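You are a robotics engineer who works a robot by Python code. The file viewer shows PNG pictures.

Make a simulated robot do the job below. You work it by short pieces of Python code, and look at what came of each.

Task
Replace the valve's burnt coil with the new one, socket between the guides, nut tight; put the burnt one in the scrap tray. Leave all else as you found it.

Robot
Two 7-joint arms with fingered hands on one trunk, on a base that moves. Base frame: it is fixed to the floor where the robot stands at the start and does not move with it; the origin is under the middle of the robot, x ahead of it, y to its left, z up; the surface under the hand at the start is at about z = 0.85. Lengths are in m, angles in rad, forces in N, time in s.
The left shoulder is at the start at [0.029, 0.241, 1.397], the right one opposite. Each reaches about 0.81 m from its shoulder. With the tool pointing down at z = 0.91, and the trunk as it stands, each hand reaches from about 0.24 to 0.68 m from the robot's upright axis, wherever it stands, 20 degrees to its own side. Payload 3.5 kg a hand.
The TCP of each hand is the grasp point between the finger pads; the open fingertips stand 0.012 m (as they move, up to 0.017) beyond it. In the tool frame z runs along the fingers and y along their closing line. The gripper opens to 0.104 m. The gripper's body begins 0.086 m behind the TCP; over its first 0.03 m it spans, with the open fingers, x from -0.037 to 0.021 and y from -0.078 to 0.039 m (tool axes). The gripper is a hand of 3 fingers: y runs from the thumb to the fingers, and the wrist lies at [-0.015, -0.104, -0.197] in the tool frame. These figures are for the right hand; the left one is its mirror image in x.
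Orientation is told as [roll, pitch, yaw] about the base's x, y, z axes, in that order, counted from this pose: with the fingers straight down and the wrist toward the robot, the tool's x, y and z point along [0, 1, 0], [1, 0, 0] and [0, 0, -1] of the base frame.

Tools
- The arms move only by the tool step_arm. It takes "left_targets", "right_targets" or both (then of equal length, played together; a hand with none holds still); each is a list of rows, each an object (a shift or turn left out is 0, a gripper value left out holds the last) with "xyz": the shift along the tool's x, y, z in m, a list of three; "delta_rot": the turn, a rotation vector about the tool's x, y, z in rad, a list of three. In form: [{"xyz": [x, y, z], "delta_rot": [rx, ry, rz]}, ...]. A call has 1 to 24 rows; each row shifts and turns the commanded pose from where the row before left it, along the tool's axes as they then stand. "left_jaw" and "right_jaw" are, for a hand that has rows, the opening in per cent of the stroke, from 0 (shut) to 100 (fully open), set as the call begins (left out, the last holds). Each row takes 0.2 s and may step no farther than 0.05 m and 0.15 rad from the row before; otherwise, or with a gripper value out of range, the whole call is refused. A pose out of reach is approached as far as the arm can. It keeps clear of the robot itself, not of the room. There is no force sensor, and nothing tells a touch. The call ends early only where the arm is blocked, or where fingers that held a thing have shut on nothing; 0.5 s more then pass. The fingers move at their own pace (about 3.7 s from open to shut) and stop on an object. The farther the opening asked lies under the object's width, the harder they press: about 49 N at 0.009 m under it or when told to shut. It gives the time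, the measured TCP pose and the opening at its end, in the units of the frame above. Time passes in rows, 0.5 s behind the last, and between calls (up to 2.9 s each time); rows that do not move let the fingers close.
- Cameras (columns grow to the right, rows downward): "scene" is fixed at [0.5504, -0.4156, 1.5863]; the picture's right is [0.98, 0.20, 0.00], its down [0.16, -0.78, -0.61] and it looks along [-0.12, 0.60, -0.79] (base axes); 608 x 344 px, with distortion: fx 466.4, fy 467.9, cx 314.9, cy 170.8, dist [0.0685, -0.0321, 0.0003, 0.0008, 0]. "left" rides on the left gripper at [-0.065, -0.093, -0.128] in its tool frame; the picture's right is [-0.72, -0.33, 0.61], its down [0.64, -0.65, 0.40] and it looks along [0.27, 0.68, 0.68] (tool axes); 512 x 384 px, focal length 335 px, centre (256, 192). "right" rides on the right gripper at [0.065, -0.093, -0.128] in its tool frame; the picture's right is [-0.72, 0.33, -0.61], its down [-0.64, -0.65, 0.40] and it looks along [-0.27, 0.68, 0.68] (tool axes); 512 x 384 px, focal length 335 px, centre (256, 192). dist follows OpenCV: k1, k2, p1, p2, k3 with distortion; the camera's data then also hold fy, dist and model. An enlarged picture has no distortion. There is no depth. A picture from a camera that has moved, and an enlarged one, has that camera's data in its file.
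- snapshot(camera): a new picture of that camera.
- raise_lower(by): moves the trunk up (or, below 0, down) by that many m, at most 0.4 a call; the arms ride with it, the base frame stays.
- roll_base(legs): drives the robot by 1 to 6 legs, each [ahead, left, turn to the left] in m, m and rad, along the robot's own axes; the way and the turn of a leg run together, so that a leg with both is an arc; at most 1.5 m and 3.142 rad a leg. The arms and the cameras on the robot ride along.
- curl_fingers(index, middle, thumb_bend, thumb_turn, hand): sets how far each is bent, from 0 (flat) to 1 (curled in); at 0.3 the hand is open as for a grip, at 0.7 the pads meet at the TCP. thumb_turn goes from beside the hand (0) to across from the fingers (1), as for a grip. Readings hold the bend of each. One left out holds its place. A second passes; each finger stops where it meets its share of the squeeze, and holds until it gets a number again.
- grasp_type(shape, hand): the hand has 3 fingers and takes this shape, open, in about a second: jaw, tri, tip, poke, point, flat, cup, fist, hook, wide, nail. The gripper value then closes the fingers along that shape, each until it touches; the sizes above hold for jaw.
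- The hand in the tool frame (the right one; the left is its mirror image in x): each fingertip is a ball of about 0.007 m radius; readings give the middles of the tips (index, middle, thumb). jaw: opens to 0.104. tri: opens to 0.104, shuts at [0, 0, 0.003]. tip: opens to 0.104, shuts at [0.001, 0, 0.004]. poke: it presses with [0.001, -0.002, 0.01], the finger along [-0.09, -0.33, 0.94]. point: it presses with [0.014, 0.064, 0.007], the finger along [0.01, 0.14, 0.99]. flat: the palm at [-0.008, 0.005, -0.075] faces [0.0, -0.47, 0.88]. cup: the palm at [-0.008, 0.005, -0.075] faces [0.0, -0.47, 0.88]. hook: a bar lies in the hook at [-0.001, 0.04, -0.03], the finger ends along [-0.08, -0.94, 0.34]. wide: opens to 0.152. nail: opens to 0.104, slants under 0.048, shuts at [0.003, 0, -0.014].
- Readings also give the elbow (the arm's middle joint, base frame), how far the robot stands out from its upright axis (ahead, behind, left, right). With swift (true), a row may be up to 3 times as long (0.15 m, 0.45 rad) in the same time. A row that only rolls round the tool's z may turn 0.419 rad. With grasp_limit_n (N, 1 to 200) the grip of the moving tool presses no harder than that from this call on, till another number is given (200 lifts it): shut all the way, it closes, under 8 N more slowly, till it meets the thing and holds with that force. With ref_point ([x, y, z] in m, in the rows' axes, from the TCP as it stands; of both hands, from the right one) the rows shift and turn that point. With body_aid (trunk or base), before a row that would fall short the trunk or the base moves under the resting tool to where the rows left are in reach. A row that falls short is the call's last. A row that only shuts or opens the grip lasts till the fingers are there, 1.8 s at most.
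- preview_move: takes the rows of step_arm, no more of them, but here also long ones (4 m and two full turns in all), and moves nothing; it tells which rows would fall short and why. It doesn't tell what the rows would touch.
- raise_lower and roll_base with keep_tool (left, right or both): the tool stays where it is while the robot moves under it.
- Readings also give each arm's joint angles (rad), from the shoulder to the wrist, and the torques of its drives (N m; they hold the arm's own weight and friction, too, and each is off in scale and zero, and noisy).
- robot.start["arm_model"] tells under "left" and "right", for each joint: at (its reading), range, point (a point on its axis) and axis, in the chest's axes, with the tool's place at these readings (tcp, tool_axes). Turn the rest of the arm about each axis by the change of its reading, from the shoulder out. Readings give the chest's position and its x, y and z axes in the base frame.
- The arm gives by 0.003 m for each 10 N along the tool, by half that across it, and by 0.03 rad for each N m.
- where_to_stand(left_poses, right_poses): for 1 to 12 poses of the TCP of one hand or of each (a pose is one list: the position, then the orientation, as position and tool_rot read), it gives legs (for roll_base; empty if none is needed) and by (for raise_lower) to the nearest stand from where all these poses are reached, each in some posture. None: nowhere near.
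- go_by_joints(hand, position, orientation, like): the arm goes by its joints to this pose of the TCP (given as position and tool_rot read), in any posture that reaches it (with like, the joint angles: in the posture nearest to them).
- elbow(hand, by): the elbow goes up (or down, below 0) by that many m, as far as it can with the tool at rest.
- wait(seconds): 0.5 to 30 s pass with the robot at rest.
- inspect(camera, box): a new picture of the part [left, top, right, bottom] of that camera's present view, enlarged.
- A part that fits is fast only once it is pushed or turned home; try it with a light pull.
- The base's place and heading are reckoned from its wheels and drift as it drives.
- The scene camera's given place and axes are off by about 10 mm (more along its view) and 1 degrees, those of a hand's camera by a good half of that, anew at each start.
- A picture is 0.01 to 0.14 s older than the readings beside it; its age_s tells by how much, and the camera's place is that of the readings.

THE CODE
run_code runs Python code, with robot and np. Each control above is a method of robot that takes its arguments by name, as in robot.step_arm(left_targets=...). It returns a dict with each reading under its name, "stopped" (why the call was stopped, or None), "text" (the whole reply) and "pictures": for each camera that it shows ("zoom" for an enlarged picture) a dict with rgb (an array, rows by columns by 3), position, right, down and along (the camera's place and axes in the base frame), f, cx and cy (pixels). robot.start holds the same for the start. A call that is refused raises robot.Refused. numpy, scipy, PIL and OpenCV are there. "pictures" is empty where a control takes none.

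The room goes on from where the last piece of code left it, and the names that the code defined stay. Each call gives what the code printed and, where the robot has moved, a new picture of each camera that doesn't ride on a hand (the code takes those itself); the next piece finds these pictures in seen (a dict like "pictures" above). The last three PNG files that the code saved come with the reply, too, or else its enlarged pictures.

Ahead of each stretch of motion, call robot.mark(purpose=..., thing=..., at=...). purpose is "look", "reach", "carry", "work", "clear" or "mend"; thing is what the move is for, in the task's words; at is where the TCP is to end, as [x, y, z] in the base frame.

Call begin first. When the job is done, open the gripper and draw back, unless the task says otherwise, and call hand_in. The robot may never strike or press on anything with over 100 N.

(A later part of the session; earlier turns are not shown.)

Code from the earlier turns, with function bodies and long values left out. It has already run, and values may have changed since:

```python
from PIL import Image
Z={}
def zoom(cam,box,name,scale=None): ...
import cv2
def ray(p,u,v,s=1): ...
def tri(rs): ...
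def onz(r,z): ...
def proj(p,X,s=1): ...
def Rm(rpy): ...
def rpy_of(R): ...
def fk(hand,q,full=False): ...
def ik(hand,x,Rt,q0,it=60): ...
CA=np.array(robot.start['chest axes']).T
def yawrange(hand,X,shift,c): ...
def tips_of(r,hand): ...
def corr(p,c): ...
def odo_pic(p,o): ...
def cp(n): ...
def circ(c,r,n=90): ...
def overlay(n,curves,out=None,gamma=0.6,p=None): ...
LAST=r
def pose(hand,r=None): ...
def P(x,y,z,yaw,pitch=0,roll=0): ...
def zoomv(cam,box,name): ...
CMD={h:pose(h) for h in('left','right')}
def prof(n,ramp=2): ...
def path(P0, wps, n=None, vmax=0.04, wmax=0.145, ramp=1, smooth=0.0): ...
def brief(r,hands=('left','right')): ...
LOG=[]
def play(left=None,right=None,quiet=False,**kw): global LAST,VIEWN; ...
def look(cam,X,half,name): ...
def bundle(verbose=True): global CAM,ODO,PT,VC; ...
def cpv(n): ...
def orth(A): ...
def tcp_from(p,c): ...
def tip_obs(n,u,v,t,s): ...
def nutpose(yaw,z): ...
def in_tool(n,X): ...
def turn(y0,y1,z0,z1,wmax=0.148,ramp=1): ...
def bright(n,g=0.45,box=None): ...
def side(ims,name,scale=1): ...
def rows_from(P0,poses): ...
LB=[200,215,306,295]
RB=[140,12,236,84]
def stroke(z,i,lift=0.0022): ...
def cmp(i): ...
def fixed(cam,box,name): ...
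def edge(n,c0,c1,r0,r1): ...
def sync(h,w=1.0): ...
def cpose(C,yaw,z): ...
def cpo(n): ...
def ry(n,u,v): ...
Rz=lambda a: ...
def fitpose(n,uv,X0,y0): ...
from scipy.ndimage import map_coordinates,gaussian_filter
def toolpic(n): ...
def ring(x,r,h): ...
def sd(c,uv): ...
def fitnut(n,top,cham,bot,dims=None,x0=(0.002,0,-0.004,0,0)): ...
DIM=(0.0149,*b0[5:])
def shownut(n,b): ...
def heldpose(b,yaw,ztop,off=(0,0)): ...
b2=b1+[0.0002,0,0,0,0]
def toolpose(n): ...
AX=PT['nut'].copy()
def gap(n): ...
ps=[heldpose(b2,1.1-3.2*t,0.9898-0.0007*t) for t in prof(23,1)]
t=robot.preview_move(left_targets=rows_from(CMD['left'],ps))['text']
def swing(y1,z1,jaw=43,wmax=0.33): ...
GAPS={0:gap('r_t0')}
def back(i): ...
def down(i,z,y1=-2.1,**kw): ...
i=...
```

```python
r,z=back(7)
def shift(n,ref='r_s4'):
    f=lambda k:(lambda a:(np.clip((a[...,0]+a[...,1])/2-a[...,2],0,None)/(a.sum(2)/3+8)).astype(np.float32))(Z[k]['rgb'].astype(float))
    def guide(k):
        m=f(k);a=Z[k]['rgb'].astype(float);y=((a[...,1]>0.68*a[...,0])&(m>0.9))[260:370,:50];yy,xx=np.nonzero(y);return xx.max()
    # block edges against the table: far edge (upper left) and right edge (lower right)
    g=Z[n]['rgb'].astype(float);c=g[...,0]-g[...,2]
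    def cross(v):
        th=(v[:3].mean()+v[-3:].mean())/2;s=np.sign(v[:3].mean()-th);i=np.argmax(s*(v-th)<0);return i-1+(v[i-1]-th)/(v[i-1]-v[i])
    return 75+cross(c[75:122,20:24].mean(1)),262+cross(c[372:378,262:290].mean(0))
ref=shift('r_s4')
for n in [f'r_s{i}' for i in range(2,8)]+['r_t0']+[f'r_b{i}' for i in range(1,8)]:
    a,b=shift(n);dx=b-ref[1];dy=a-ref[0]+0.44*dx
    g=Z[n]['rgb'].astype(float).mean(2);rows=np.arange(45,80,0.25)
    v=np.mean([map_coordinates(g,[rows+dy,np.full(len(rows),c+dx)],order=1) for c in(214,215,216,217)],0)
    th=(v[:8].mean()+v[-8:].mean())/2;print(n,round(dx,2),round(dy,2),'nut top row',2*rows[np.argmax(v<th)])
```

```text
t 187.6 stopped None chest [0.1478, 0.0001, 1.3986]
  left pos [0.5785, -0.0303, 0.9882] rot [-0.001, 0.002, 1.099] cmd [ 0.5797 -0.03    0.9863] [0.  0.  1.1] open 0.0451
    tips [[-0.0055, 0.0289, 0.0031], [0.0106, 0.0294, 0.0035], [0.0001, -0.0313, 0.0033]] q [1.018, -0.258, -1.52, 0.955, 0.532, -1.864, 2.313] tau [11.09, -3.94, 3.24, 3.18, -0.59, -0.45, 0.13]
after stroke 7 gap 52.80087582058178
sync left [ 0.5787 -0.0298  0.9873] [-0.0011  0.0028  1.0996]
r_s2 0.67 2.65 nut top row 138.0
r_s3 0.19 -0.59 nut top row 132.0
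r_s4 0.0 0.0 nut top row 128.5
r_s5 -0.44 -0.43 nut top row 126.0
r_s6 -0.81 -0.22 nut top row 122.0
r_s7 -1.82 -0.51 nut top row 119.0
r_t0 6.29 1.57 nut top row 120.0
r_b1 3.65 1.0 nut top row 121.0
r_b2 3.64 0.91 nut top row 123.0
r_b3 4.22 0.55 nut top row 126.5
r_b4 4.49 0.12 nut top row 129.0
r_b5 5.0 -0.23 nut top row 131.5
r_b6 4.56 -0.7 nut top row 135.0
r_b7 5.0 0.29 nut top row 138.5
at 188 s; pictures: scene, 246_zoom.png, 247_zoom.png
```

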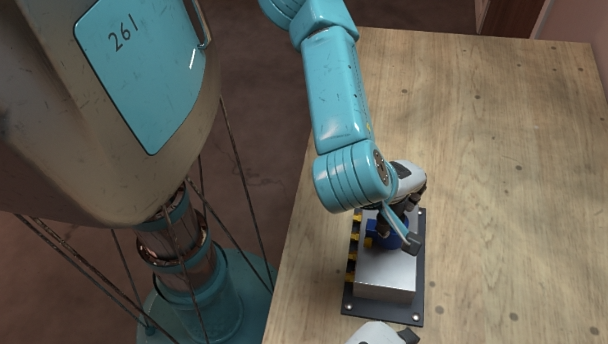

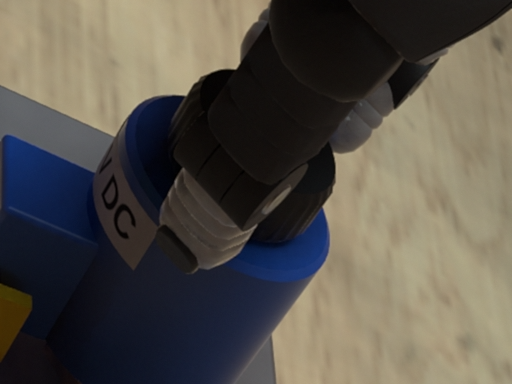

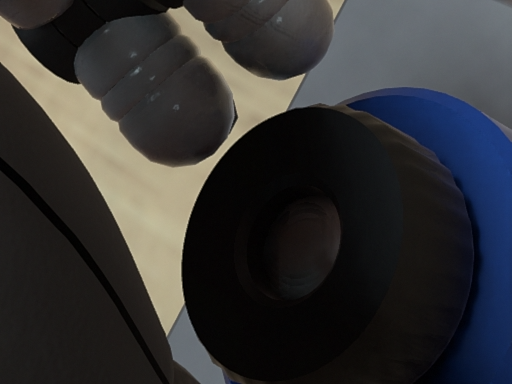

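```python
def wrench(r,base):
    x,R,Pp,A=fk('left',r['left_joint angles'],True)
    J=np.array([np.r_[CA@np.cross(a,x-p),CA@a] for p,a in zip(Pp,A)])
    w=1/np.array([.5,.4,.3,.3,.08,.08,.04]);return np.linalg.lstsq(J*w[:,None],(np.array(r['left_joint torques'])-base)*w,rcond=None)[0]
ends=[l for l in LOG if abs(l['left_tool_rot'][2]+2.1)<0.05 and l['left_joint angles'][0]>1.1]
base=np.mean([l['left_joint torques'] for l in ends if l['left_opening']>0.04],0)
for l in ends:print(l['clock'],l['left_opening'],np.round(wrench(l,base),2))
r=down(8,0.9860,grasp_limit_n=40);print(np.round(wrench(r,base),2))
side([bright(n,0.5,(200,50,800,700)) for n in('r_t7','r_t8')],'cmpr',1.0)
side([bright(n,0.5,(250,50,1024,768)) for n in('l_b7','l_t7','l_t8')],'cmp',0.66)
```

```text
17.1 0.0442 [-4.23  1.07  1.9   0.06 -1.    0.5 ]
27.7 0.0447 [ 0.78  0.35  0.14 -0.02  0.09  0.  ]
37.6 0.0437 [-0.35  0.45  0.32 -0.2   0.03 -0.03]
48.0 0.0445 [ 5.32 -2.07 -3.18  0.12  1.34 -0.61]
58.1 0.0443 [-1.83  0.26  0.99  0.11 -0.48  0.21]
68.3 0.0452 [-3.34  0.88  1.55 -0.04 -0.88  0.38]
78.4 0.045 [ 3.66 -0.91 -1.75 -0.04  0.91 -0.44]
125.7 0.025 [ 1.17 -3.73 -3.07  0.14 -0.1  -0.  ]
135.5 0.0251 [ 0.73 -1.88  1.57 -0.5  -0.67  0.44]
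145.0 0.0248 [ 7.11 -5.91 -0.89  0.18  0.69 -0.31]
154.8 0.0246 [ 2.67 -4.28 -0.64  0.11  0.26 -0.18]
164.2 0.0247 [ 3.98 -4.53 -1.64  0.15  0.52 -0.25]
173.6 0.0243 [ 3.72 -5.81 -1.25  0.04  0.44 -0.25]
183.3 0.025 [ 0.43 -3.87  2.14  0.19  1.02 -0.52]
t 192.9 stopped None chest [0.1492, -0.0005, 1.3995]
  left pos [0.5746, -0.027, 0.9857] rot [0.002, 0.002, -2.096] cmd [ 0.5753 -0.0276  0.9853] [ 0.   0.  -2.1] open 0.0233
    tips [[-0.0063, 0.018, 0.0041], [0.0109, 0.0184, 0.0039], [-0.0002, -0.0198, 0.0034]] q [1.236, 0.077, -1.724, 0.888, 2.086, -1.073, -1.522] tau [15.01, -3.81, 5.55, 2.73, 1.29, 0.07, 0.1]
[ 0.78 -3.25  2.21  0.03  0.39 -0.27]
at 193 s; pictures: scene, cmpr.png, cmp.png
```

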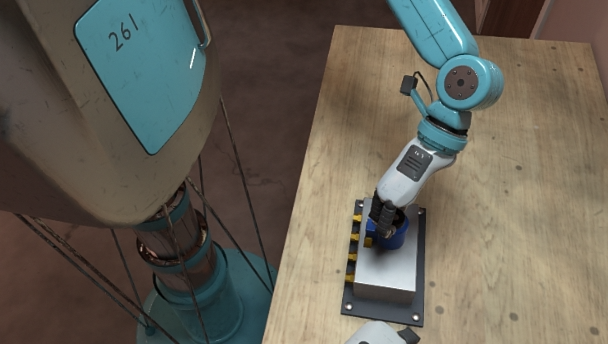

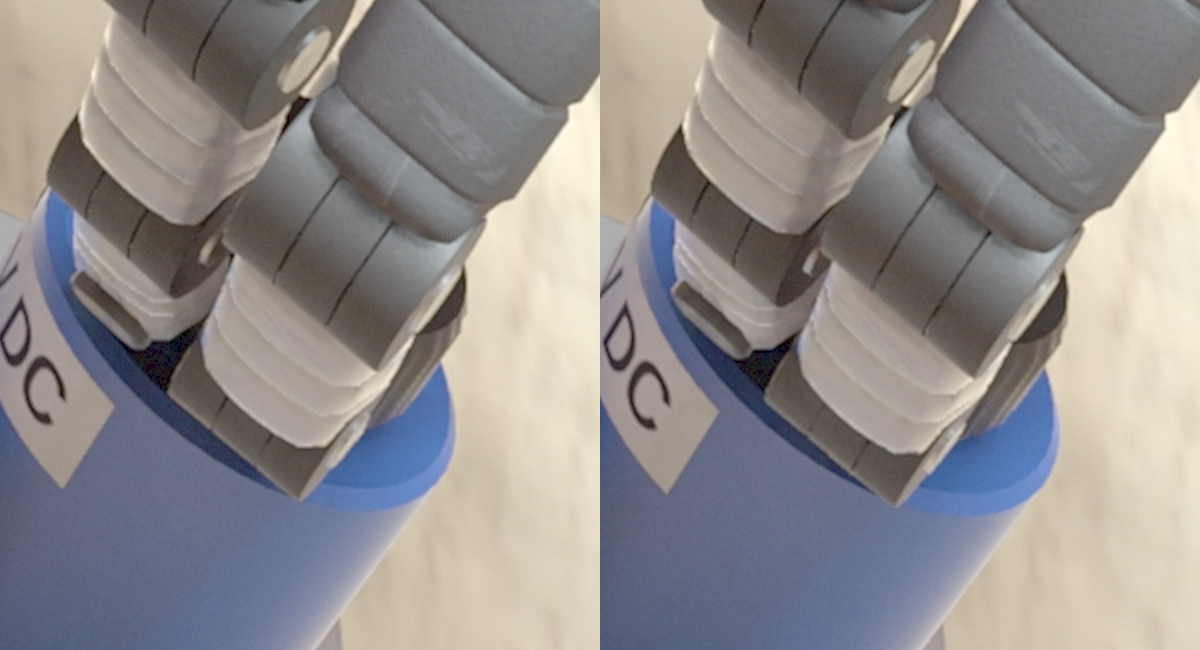

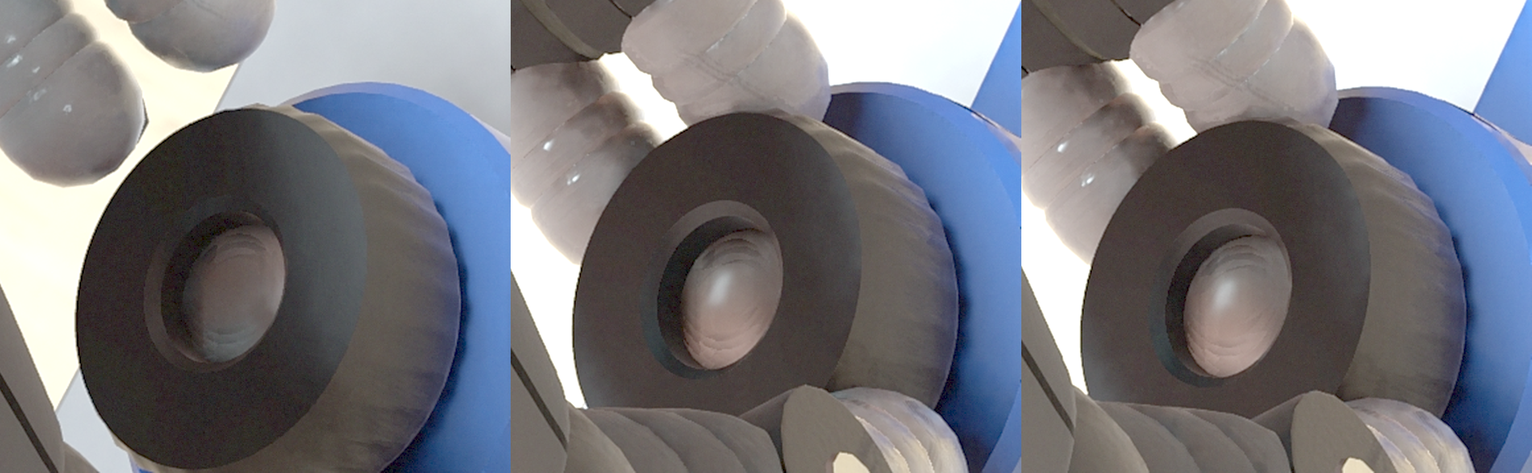

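```python
def resample(n,box,sc):
    p=Z[n];u=np.arange(box[0],box[2],1/sc);v=np.arange(box[1],box[3],1/sc);F=Z['l_full2']
    U,V=np.meshgrid((u-F['cx'])/F['f']*p['f']+p['cx'],(v-F['cy'])/F['f']*p['f']+p['cy'])
    return cv2.remap(p['rgb'],U.astype(np.float32),V.astype(np.float32),cv2.INTER_CUBIC)
def autofit(n,b):
    p=toolpic(n);g=gaussian_filter(np.log(Z[n]['rgb'].astype(float).mean(2)+6),0.8);k=p['f']/1608
    b=np.array(b,float)
    def score(x,rs):
        s=0
        for r_,h,sel in rs:
            c=proj(p,ring(np.r_[x,0,0],r_,h))[:-1:4];t=np.roll(c,-1,0)-np.roll(c,1,0);t/=np.linalg.norm(t,axis=1)[:,None];nn=np.c_[t[:,1],-t[:,0]]*w
            d=map_coordinates(g,(c+nn).T[::-1],order=1,mode='nearest')-map_coordinates(g,(c-nn).T[::-1],order=1,mode='nearest');s+=np.sqrt(np.abs(d)).sum()
        return -s
    from scipy.optimize import minimize
    for w in(6*k,3*k,1.2):
        best=min((minimize(score,b+d,args=([(DIM[0],0,0)],),method='Nelder-Mead',options={'xatol':1e-6,'initial_simplex':b+d+np.vstack([np.zeros(3),np.eye(3)*0.0004])}) for d in(np.random.randn(12,3)*(0.001 if w>2 else 0.0002))),key=lambda s:s.fun);b=best.x
    return b
ims=[];FB={}
for n in('l_v3','l_v6','l_t7','l_t8'):
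    FB[n]=b=autofit(n,[0.002,0,-0.002]);c=proj(toolpic('l_full2'),b)[0];print(n,b,c)
    a=resample(n,[c[0]-28,c[1]-20,c[0]+16,c[1]+20],9);a=(255*np.clip(a/140.,0,1)**0.5).astype(np.uint8).copy()
    for xx in range(0,a.shape[1],18):a[150:154,xx]=(0,255,0)
    ims.append(Image.fromarray(a))
side(ims,'cmp')
side([bright(n,0.6,(620,170,960,520)) for n in('l_b6','l_t7','l_b7','l_t8')],'cmpr',1.15)
```

```text
l_v3 [ 0.001  -0.     -0.0039] [258.3736 262.3275]
l_v6 [ 0.0012 -0.0004 -0.0043] [257.9886 262.826 ]
l_t7 [ 0.0031 -0.0001 -0.0025] [257.1372 265.5536]
l_t8 [ 0.0036 -0.0007 -0.0026] [256.7671 266.821 ]
at 193 s; pictures: cmp.png, cmpr.png
```

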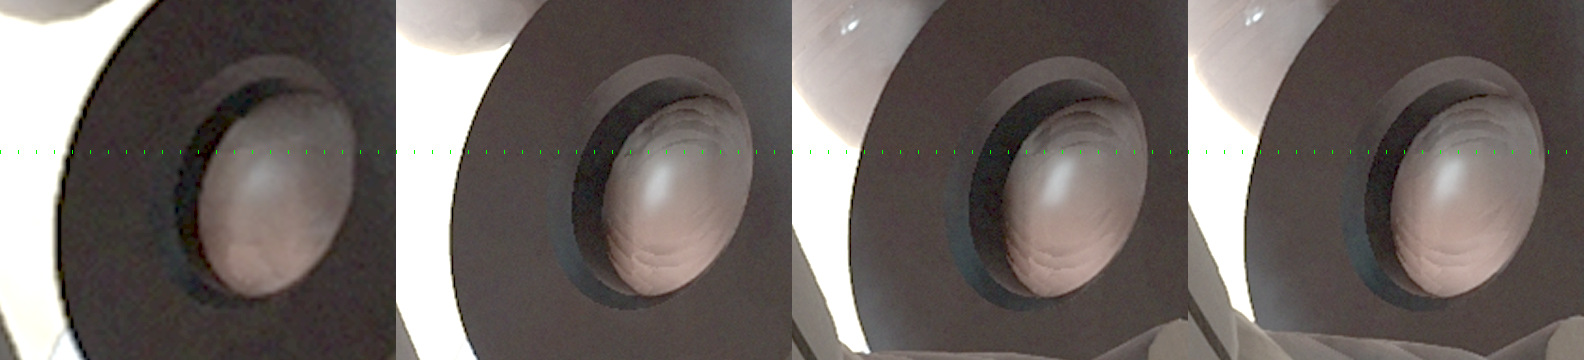

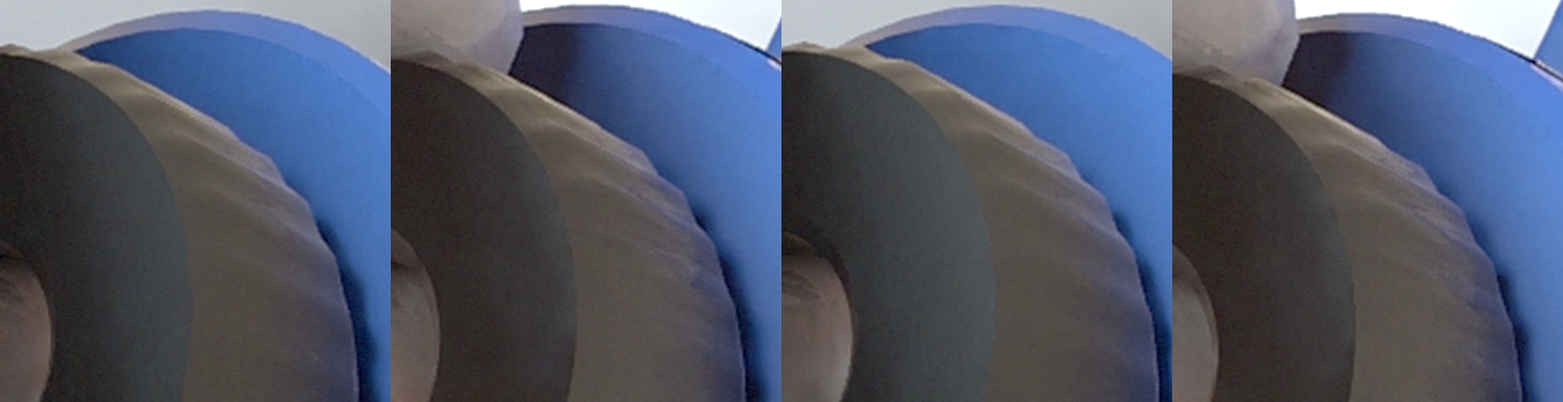

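```python
r=swing(-0.1,0.9858);sync('left',0.6)
fixed('left',LB,'l_b8');fixed('right',RB,'r_b8');FREE8=r
robot.mark(purpose='work',thing='nut',at=nutpose(-1.7,0.9855)[0].tolist())
r=play([nutpose(-0.1,0.9857)]*3+turn(-0.1,-1.6,0.9857,0.9855,wmax=0.13,ramp=1),left_jaw=20,grasp_limit_n=40)
fixed('left',LB,'l_t9');fixed('right',RB,'r_t9');fixed('scene',[355,190,435,250],'s_t9');print(rpy_of(tcp_from(Z['l_t9'],'l')[1]))
side([bright(n,0.5,(250,50,1024,768)) for n in('l_b8','l_t9')],'cmpr',0.9)
def domes(ns):
    ims=[]
    for n in ns:
        if n not in FB:FB[n]=autofit(n,[0.002,0,-0.002])
        c=proj(toolpic('l_full2'),FB[n])[0]
        a=resample(n,[c[0]-14,c[1]-16,c[0]+14,c[1]+16],14);g=a.astype(float).mean(2)[240:280].mean(0);d=np.gradient(gaussian_filter(np.log(g+4),2))
        i0=np.argmin(d[50:95])+50;i1=np.argmax(d[95:160])+95;print(n,FB[n],'crescent',i1-i0)
        ims.append(Image.fromarray((255*np.clip(a/140.,0,1)**0.5).astype(np.uint8)))
    side(ims,'cmp')
domes(['l_v3','l_v6','l_t8','l_t9'])
```

```text
t 196.6 stopped None chest [0.1493, 0.0001, 1.3976]
  left pos [0.5749, -0.0321, 0.9879] rot [0.005, -0.006, -0.097] cmd [ 0.5772 -0.0314  0.9858] [ 0.   0.  -0.1] open 0.0442
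    tips [[-0.0056, 0.0292, 0.004], [0.0112, 0.0297, 0.0041], [-0.0004, -0.03, 0.0032]] q [1.114, 0.166, -1.728, 1.604, 0.41, -1.33, 1.583] tau [12.16, -1.97, 5.31, 2.56, -0.5, 0.05, 0.06]
sync left [ 0.5752 -0.0322  0.9873] [ 0.0035 -0.0056 -0.0967]
t 200.4 stopped None chest [0.147, -0.001, 1.3987]
  left pos [0.5689, -0.0287, 0.9862] rot [-0.012, 0.001, -1.596] cmd [ 0.575  -0.0288  0.9855] [ 0.   0.  -1.6] open 0.023
    tips [[-0.0065, 0.0147, 0.0027], [0.0117, 0.0196, 0.0027], [-0.0052, -0.0163, 0.0022]] q [1.311, 0.246, -1.88, 1.272, 1.923, -0.62, -0.836] tau [17.18, 1.47, 7.3, -2.62, -0.89, 2.27, -0.34]
[-0.0117 -0.0013 -1.5967]
l_v3 [ 0.001  -0.     -0.0039] crescent 37
l_v6 [ 0.0012 -0.0004 -0.0043] crescent 48
l_t8 [ 0.0036 -0.0007 -0.0026] crescent 41
l_t9 [ 0.0086 -0.0011 -0.0035] crescent 42
at 200 s; pictures: scene, cmpr.png, cmp.png
```

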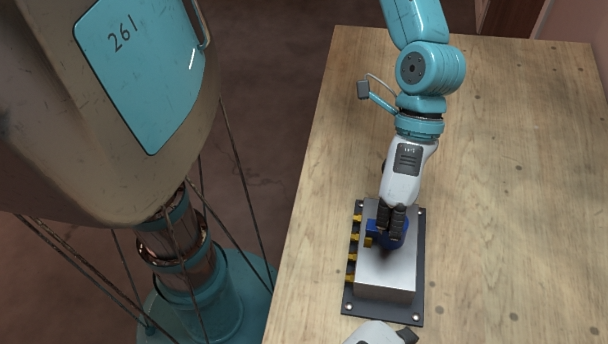

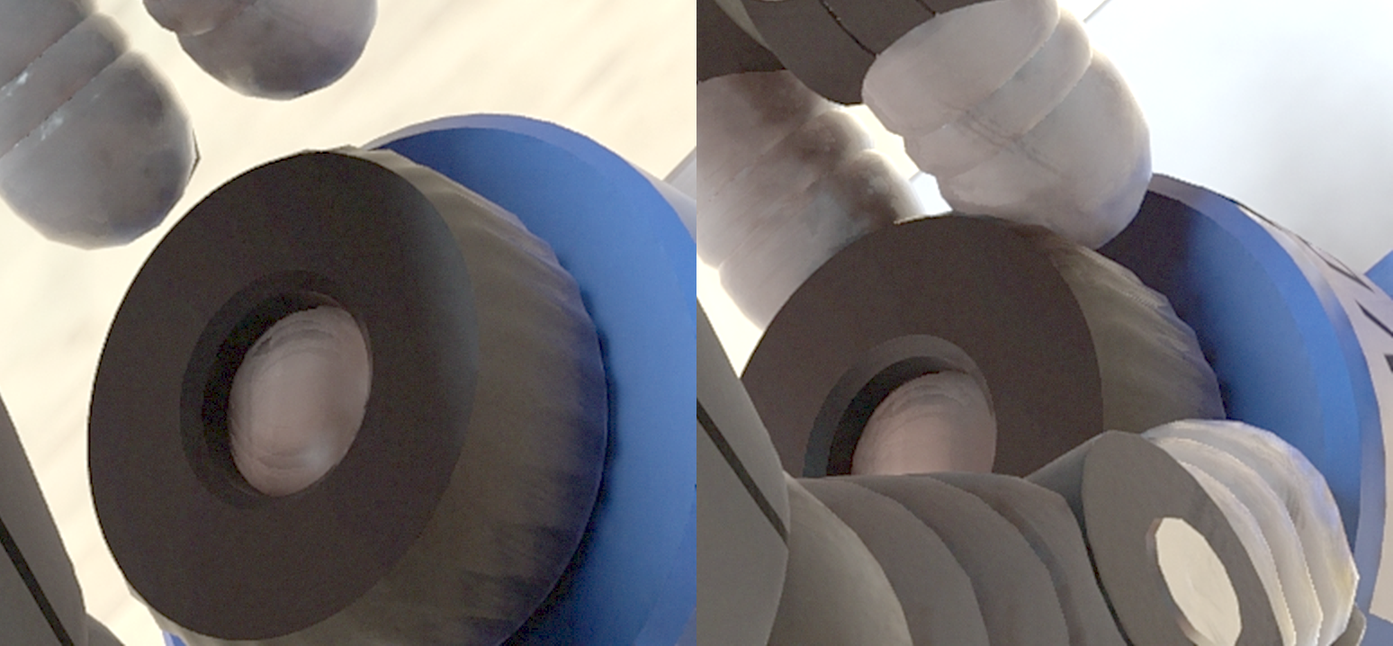

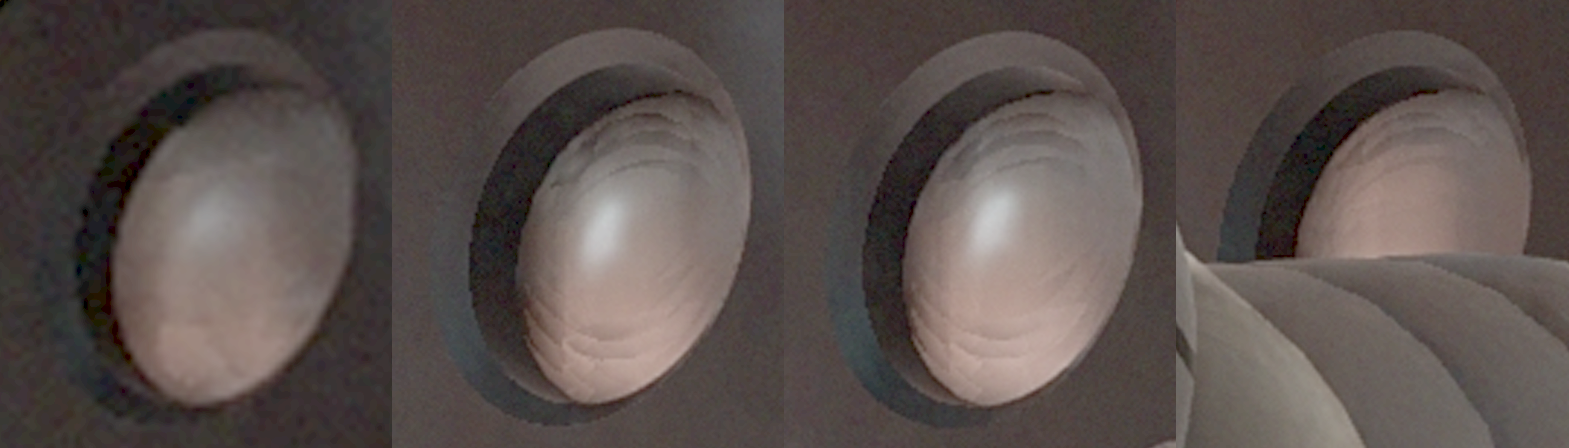

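```python
def greg(q):
    x,R,Pp,A=fk('left',q,True);g=CA.T@np.array([0,0,9.81]);cols=[]
    def pm(X,k):return [np.dot(np.cross(A[j],X-Pp[j]),g) if j<=k else 0 for j in range(7)]
    cols=[pm(Pp[3],2),pm(Pp[5],4),pm(x,6),pm(x+R@[0,-.1,0],6),pm(x+R@[.05,0,0],6)]
    return np.c_[np.array(cols).T,np.eye(7)]
free=[robot.start]+[l for l in LOG if l['left_opening']>0.04 or l['left_position'][2]>1.0]
w=1/np.array([.5,.4,.3,.3,.08,.08,.04])
Am=np.vstack([greg(l['left_joint angles'])*w[:,None] for l in free]+[np.c_[np.zeros((7,5)),np.diag(w)]]);bm=np.r_[np.concatenate([np.array(l['left_joint torques'])*w for l in free]),np.zeros(7)]
th=np.linalg.lstsq(Am,bm,rcond=None)[0];print(((Am@th-bm)[:-7].reshape(-1,7)/w).std(0))
def wrench(r,c=(0.003,0,0.003)):
    q=r['left_joint angles'];x,R,Pp,A=fk('left',q,True);x=x+R@np.array(c)
    J=np.array([np.r_[CA@np.cross(a,x-p),CA@a] for p,a in zip(Pp,A)])
    M=np.vstack([J*w[:,None],np.eye(6)[3:5]/0.1]);s=np.linalg.lstsq(M,np.r_[(np.array(r['left_joint torques'])-greg(q)@th)*w,0,0],rcond=None)[0]
    return np.round(s,2),round(float(np.sqrt(np.linalg.inv(M.T@M)[5,5])),2)
for l in LOG[-7:-1]:print(l['clock'],l['left_opening'],*wrench(l))
print('now',*wrench(LAST,(0.0086,-0.001,0.003)))
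fixed('scene',[350,197,430,257],'s_t9')
side([bright(n,0.6,(450,60,880,460)) for n in('s_valve','s_t9')],'cmp',1.7)
side([bright(n,0.5,(200,50,800,700)) for n in('r_b8','r_t9')],'cmpr',1.0)
```

```text
[0.3676 0.3635 0.2247 0.2403 0.0521 0.0652 0.035 ]
173.6 0.0243 [ 1.81 -5.29 -0.37  0.02  0.   -0.01] 0.07
178.0 0.0437 [-0.21  0.38  0.78 -0.01  0.01  0.05] 0.07
183.3 0.025 [-3.98 -2.24  4.03  0.03  0.01  0.  ] 0.07
187.6 0.0451 [ 0.18  0.53 -0.14  0.   -0.04 -0.01] 0.07
192.9 0.0233 [-1.   -2.93  2.91  0.03 -0.   -0.07] 0.07
196.6 0.0442 [ 0.24  0.14  0.11  0.    0.06 -0.06] 0.07
now [11.11 -1.54 -1.32 -0.03  0.02 -0.02] 0.07
at 200 s; pictures: cmp.png, cmpr.png
```

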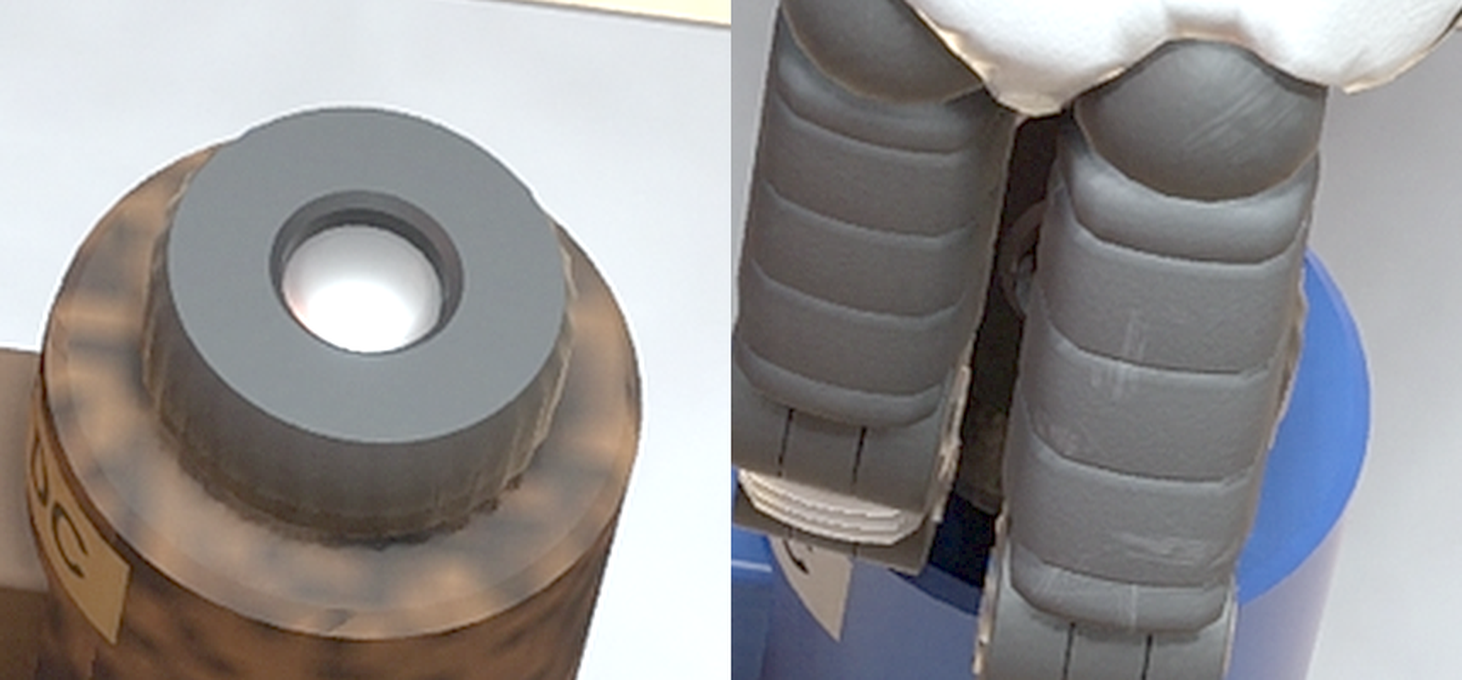

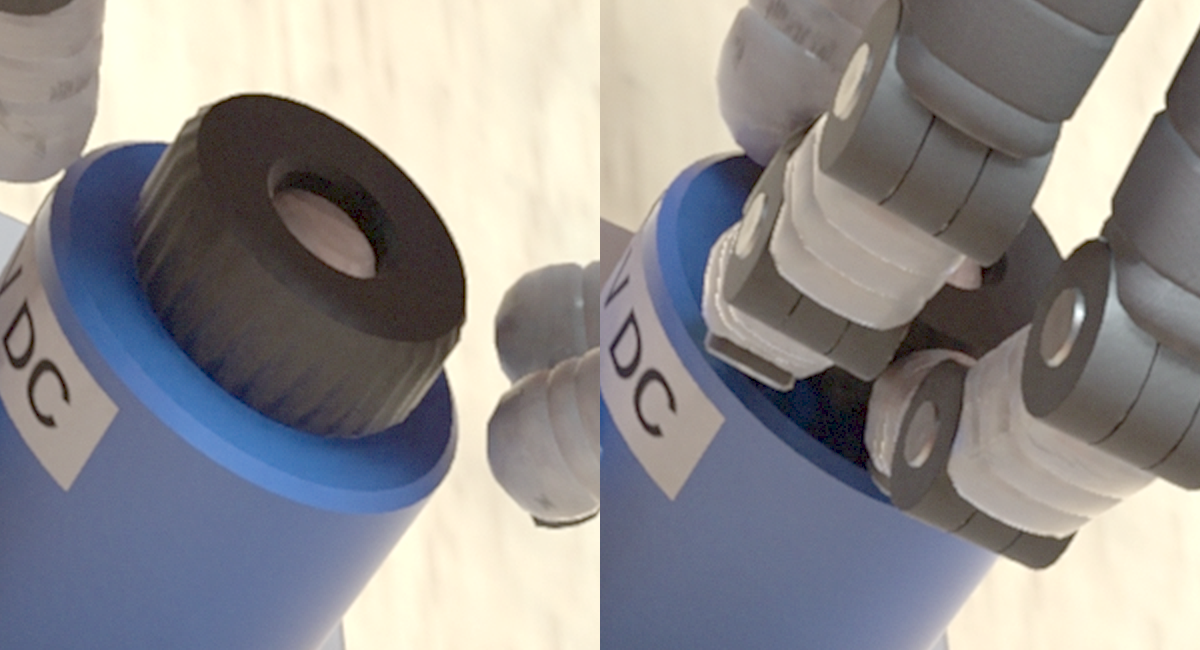

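```python
def fitworld(n):
    p=cp(n);g=gaussian_filter(np.log(Z[n]['rgb'].astype(float).mean(2)+6),0.7);a=np.linspace(0,2*np.pi,180,endpoint=False)
    c0=proj(p,AX+0.0149*np.c_[np.cos(a),np.sin(a),0*a]);t=np.roll(c0,-1,0)-np.roll(c0,1,0);t/=np.linalg.norm(t,axis=1)[:,None];nn=np.c_[t[:,1],-t[:,0]]
    def sc(d,w):
        c=c0+d;return np.sqrt(np.abs(map_coordinates(g,(c+nn*w).T[::-1],order=1,mode='nearest')-map_coordinates(g,(c-nn*w).T[::-1],order=1,mode='nearest'))).sum()
    best=np.zeros(2)
    for rng,st,w_ in((16,1,1.5),(1.2,0.1,1.0)):
        cand=[best+[i,j] for i in np.arange(-rng,rng+1e-6,st) for j in np.arange(-rng,rng+1e-6,st)];best=max(cand,key=lambda d:sc(d,w_))
    q=dict(p);q['cx']=p['cx']+best[0];q['cy']=p['cy']+best[1];return q
def unwrap(n,a0=170,a1=320):
    p=fitworld(n);A_,H=np.meshgrid(np.radians(np.arange(a0,a1,0.125)),np.arange(0,0.0145,0.0001))
    uv=proj(p,np.c_[AX[0]+0.0157*np.cos(A_).ravel(),AX[1]+0.0157*np.sin(A_).ravel(),AX[2]-H.ravel()])
    return map_coordinates(Z[n]['rgb'].astype(float).mean(2),uv.T[::-1],order=3).reshape(A_.shape)
def hp(u):
    l=np.log(np.clip(u,1,None)+3);return l-gaussian_filter(l,(0,50))
def showun(us,name='un'):Image.fromarray(np.clip(128+700*np.vstack([hp(u) for u in us]),0,255).astype(np.uint8)).save(name+'.png')
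U={n:unwrap(n) for n in('r_b8',)};U['r_valve']=unwrap('r_valve');U['s_valve']=unwrap('s_valve')
showun(list(U.values()))
v=hp(U['r_b8'])[30:110].mean(0);ang=np.radians(np.arange(170,320,0.125))
print([(k,round(abs((v*np.hanning(len(v))*np.exp(-1j*k*ang)).sum()),1)) for k in range(12,90,2)])
bright('r_b8',0.5,(300,120,700,520)).resize((1000,1000),Image.LANCZOS).save('cmp.png')
```

```text
[(12, np.float64(0.3)), (14, np.float64(1.1)), (16, np.float64(1.6)), (18, np.float64(1.2)), (20, np.float64(2.8)), (22, np.float64(2.2)), (24, np.float64(8.6)), (26, np.float64(3.9)), (28, np.float64(5.0)), (30, np.float64(9.2)), (32, np.float64(3.7)), (34, np.float64(7.8)), (36, np.float64(2.0)), (38, np.float64(1.8)), (40, np.float64(0.7)), (42, np.float64(0.7)), (44, np.float64(0.2)), (46, np.float64(1.3)), (48, np.float64(1.4)), (50, np.float64(1.4)), (52, np.float64(2.9)), (54, np.float64(1.7)), (56, np.float64(3.6)), (58, np.float64(6.7)), (60, np.float64(2.6)), (62, np.float64(1.7)), (64, np.float64(0.6)), (66, np.float64(1.7)), (68, np.float64(1.3)), (70, np.float64(1.0)), (72, np.float64(0.7)), (74, np.float64(1.2)), (76, np.float64(0.6)), (78, np.float64(1.4)), (80, np.float64(1.3)), (82, np.float64(0.6)), (84, np.float64(1.5)), (86, np.float64(1.8)), (88, np.float64(0.7))]
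at 200 s; pictures: un.png, cmp.png
```

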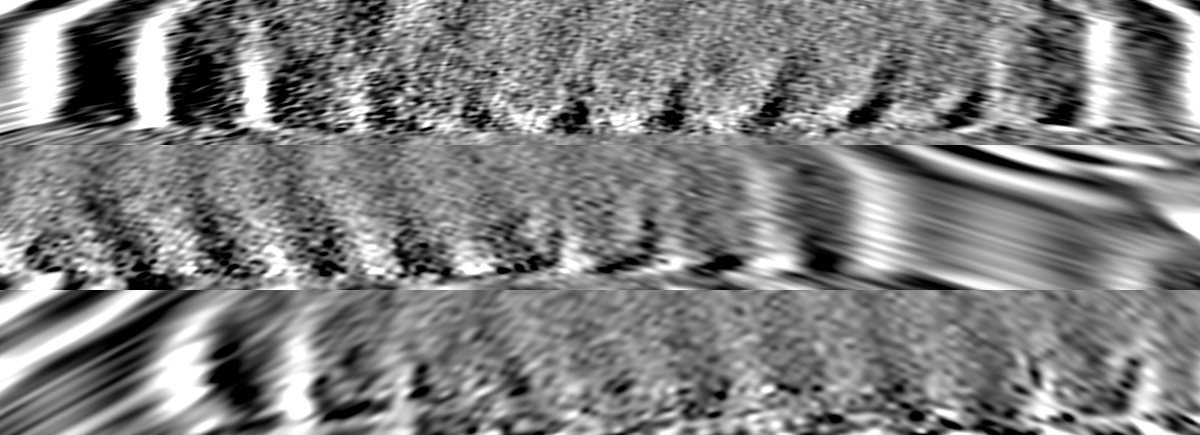

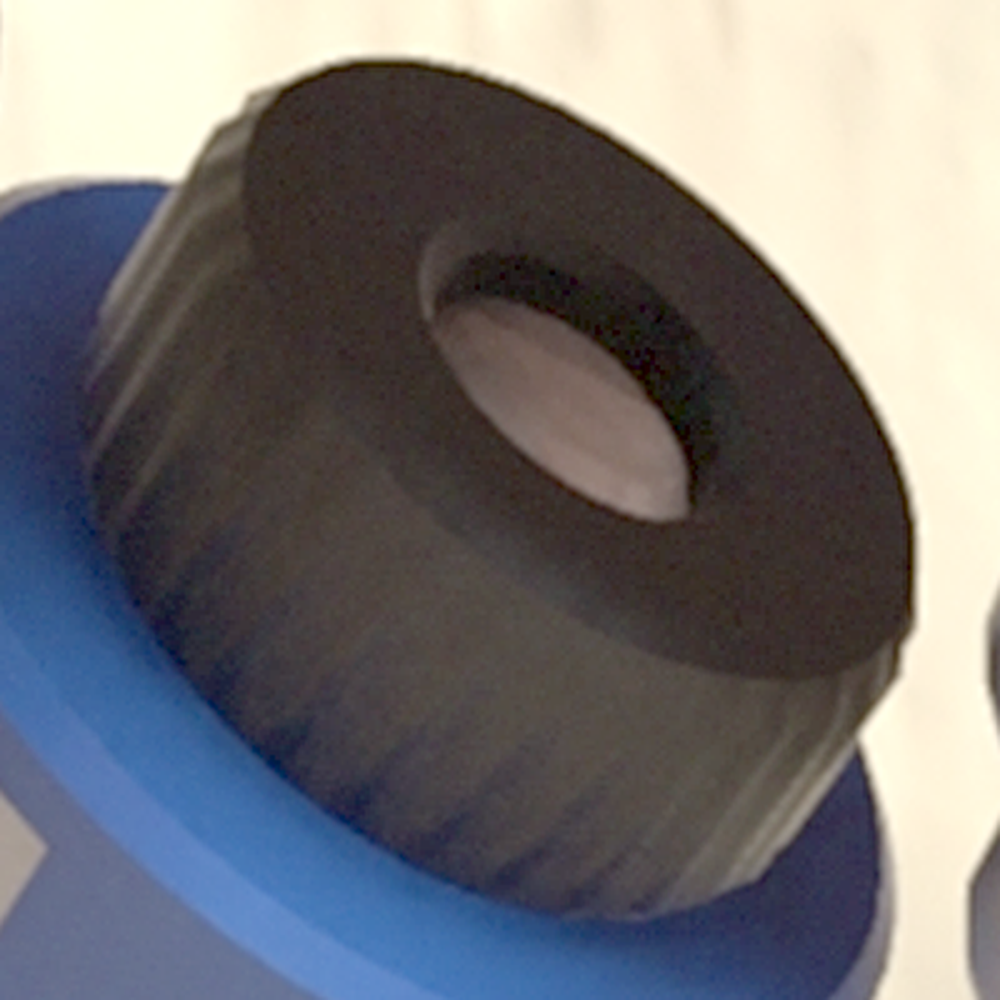

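```python
GL=np.array([0.001,0,0])
r=swing(-0.05,0.9858);sync('left',0.8)
def multi(cam,box,name,k=6):
    acc=[]
    for i in range(k):fixed(cam,box,name);acc.append(Z[name]['rgb'].astype(float))
    print('frame diff',np.abs(acc[0]-acc[-1]).mean());Z[name]=dict(Z[name]);Z[name]['rgb']=np.round(np.mean(acc,0)).astype(np.uint8)
multi('right',RB,'r_b9',3);fixed('left',LB,'l_b9');fixed('scene',[350,197,430,257],'s_b9')
U['r_b9']=unwrap('r_b9');showun([U['r_b8'],U['r_b9'],U['r_valve']])
side([bright(n,0.5,(300,120,700,520)) for n in('r_b8','r_b9')],'cmpr',1.8)
domes(['l_v3','l_v6','l_b8','l_b9'])
```

```text
t 203.9 stopped None chest [0.1486, -0.0008, 1.398]
  left pos [0.5768, -0.0293, 0.9865] rot [-0.001, 0.001, -0.05] cmd [ 0.5774 -0.0299  0.9858] [ 0.    0.   -0.05] open 0.0455
    tips [[-0.0065, 0.0286, 0.0042], [0.0111, 0.0302, 0.0042], [-0.0005, -0.0301, 0.0034]] q [1.112, 0.159, -1.726, 1.588, 0.419, -1.347, 1.616] tau [11.95, -2.69, 5.01, 2.8, -0.5, 0.11, 0.06]
sync left [ 0.5773 -0.0299  0.9863] [-0.0018  0.001  -0.0497]
frame diff 7.287260267469618
l_v3 [ 0.001  -0.     -0.0039] crescent 37
l_v6 [ 0.0012 -0.0004 -0.0043] crescent 48
l_b8 [ 0.0035  0.0008 -0.0013] crescent 44
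l_b9 [ 0.0011 -0.0007 -0.0023] crescent 39
at 204 s; pictures: scene, un.png, cmpr.png, cmp.png
```

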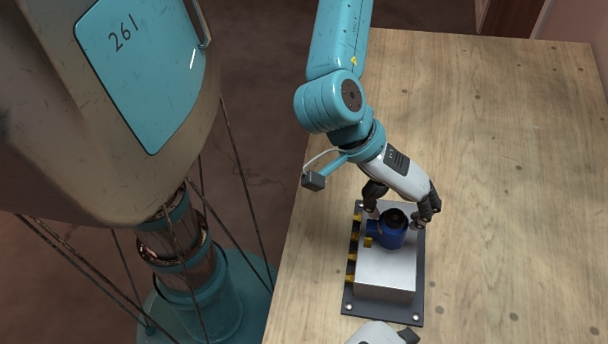

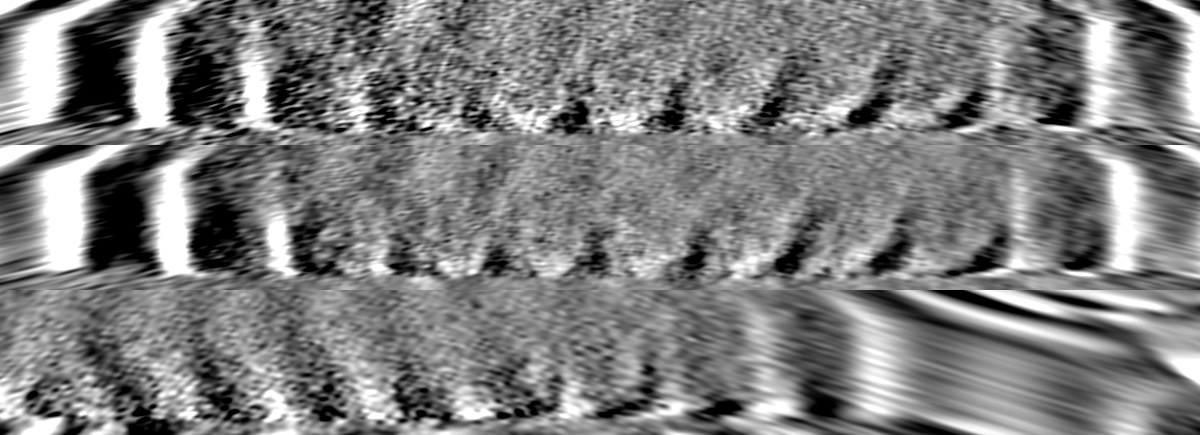

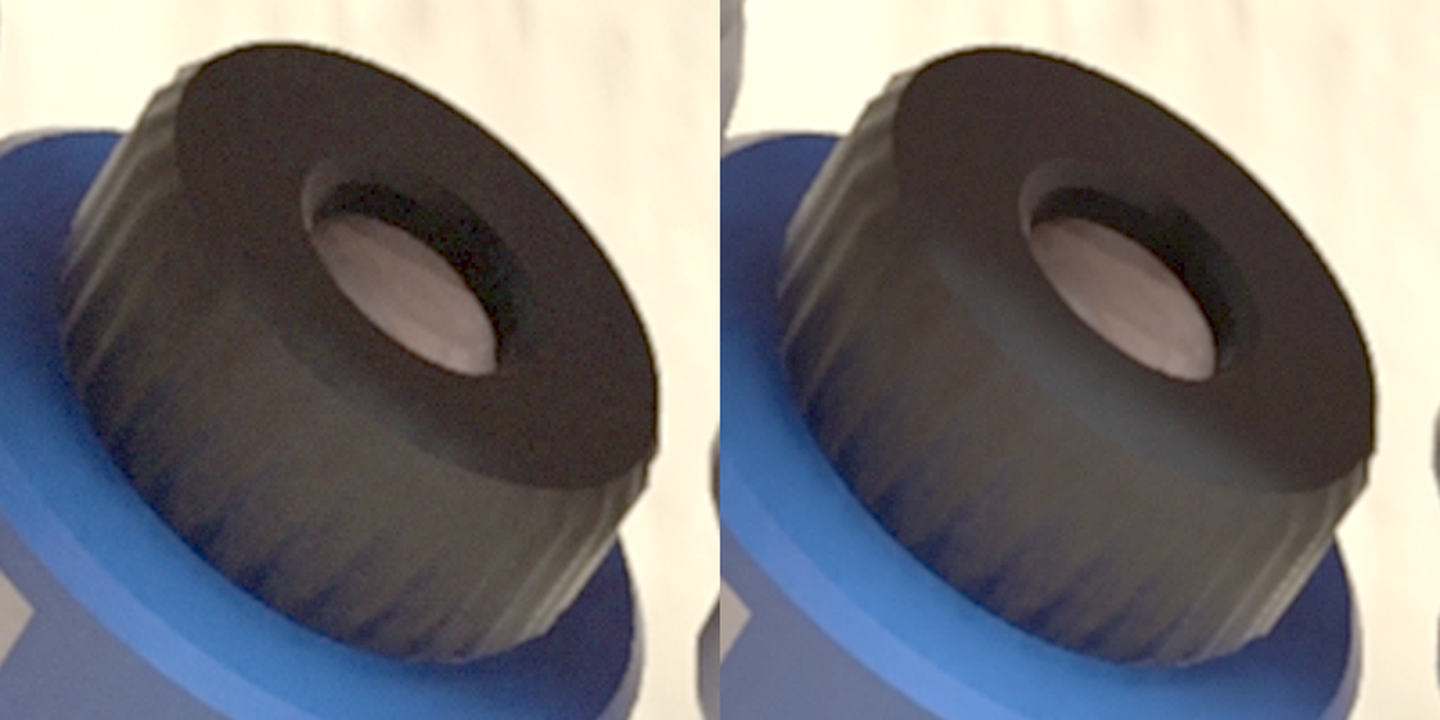

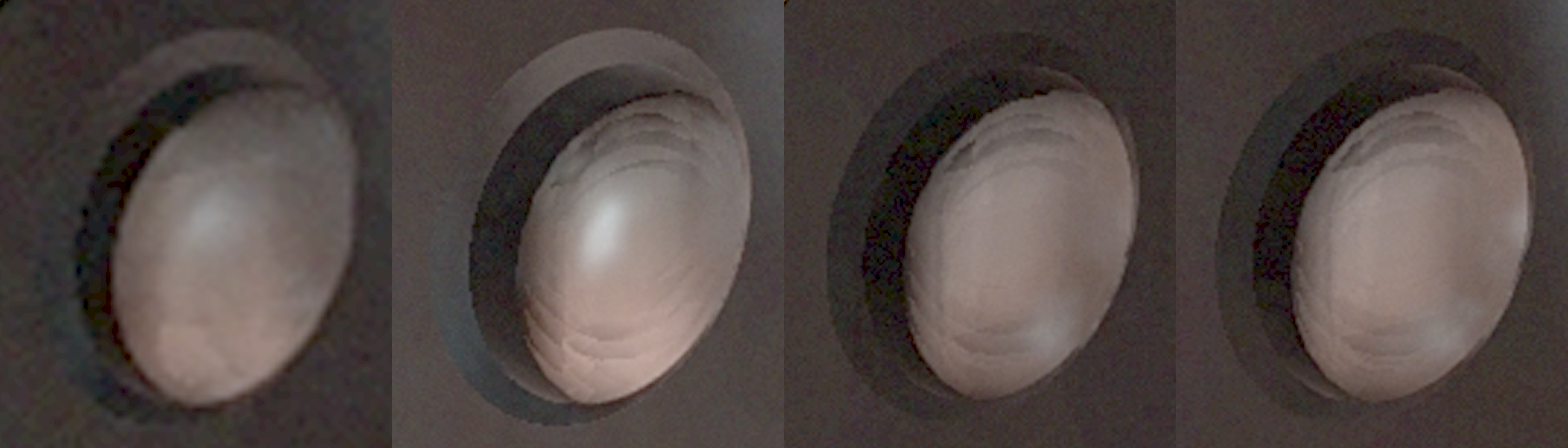

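```python
pa,pb=fitworld('s_valve'),fitworld('s_b9');print('scene shift px',pb['cx']-pa['cx'],pb['cy']-pa['cy'],'per mm up',proj(pa,AX+[0,0,.001])-proj(pa,AX))
robot.mark(purpose='work',thing='nut',at=nutpose(-0.61,0.9855)[0].tolist())
r=play([nutpose(-0.05,0.9857)]*4,left_jaw=20,grasp_limit_n=40)
multi('right',RB,'r_g9',2);U['r_g9']=unwrap('r_g9');print(wrench(r))
r=play(turn(-0.05,-0.61,0.9857,0.9856,wmax=0.12,ramp=1));print(wrench(r))
multi('right',RB,'r_t10',2);U['r_t10']=unwrap('r_t10');fixed('left',LB,'l_t10')
showun([U['r_b9'],U['r_g9'],U['r_t10']])
side([bright(n,0.5,(250,70,750,570)) for n in('r_g9','r_t10')],'cmpr',1.5)
domes(['l_v3','l_b9','l_t10'])
```

```text
scene shift px 0.0 0.20000000000001705 per mm up [[ 0.4375 -2.0494]]
t 205.2 stopped None chest [0.149, -0.0011, 1.3983]
  left pos [0.5756, -0.031, 0.9861] rot [-0.002, 0.002, -0.05] cmd [ 0.5774 -0.0299  0.9857] [ 0.    0.   -0.05] open 0.0223
    tips [[-0.0087, 0.017, 0.0021], [0.0107, 0.0197, 0.0026], [0.0007, -0.019, 0.0013]] q [1.112, 0.155, -1.728, 1.587, 0.419, -1.344, 1.616] tau [13.18, -0.5, 5.24, 1.4, -1.03, -0.47, 0.04]
frame diff 7.346483018663195
(array([ 2.82,  1.83, -0.07,  0.01,  0.03, -0.01]), 0.07)
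t 207.0 stopped None chest [0.149, -0.0008, 1.3979]
  left pos [0.5768, -0.0292, 0.986] rot [0.003, 0.0, -0.608] cmd [ 0.5769 -0.0297  0.9856] [ 0.    0.   -0.61] open 0.0249
    tips [[-0.0062, 0.0183, 0.0028], [0.0114, 0.0193, 0.0028], [-0.0037, -0.0194, 0.0028]] q [1.232, 0.281, -1.841, 1.627, 0.553, -0.888, 1.169] tau [12.92, -0.15, 5.87, 0.91, -0.78, -0.1, -0.02]
(array([ 2.93,  0.76, -0.65,  0.03,  0.02, -0.06]), 0.07)
frame diff 1.0970035129123263
l_v3 [ 0.001  -0.     -0.0039] crescent 37
l_b9 [ 0.0011 -0.0007 -0.0023] crescent 39
l_t10 [ 0.0021 -0.     -0.0025] crescent 37
at 207 s; pictures: scene, un.png, cmpr.png, cmp.png
```

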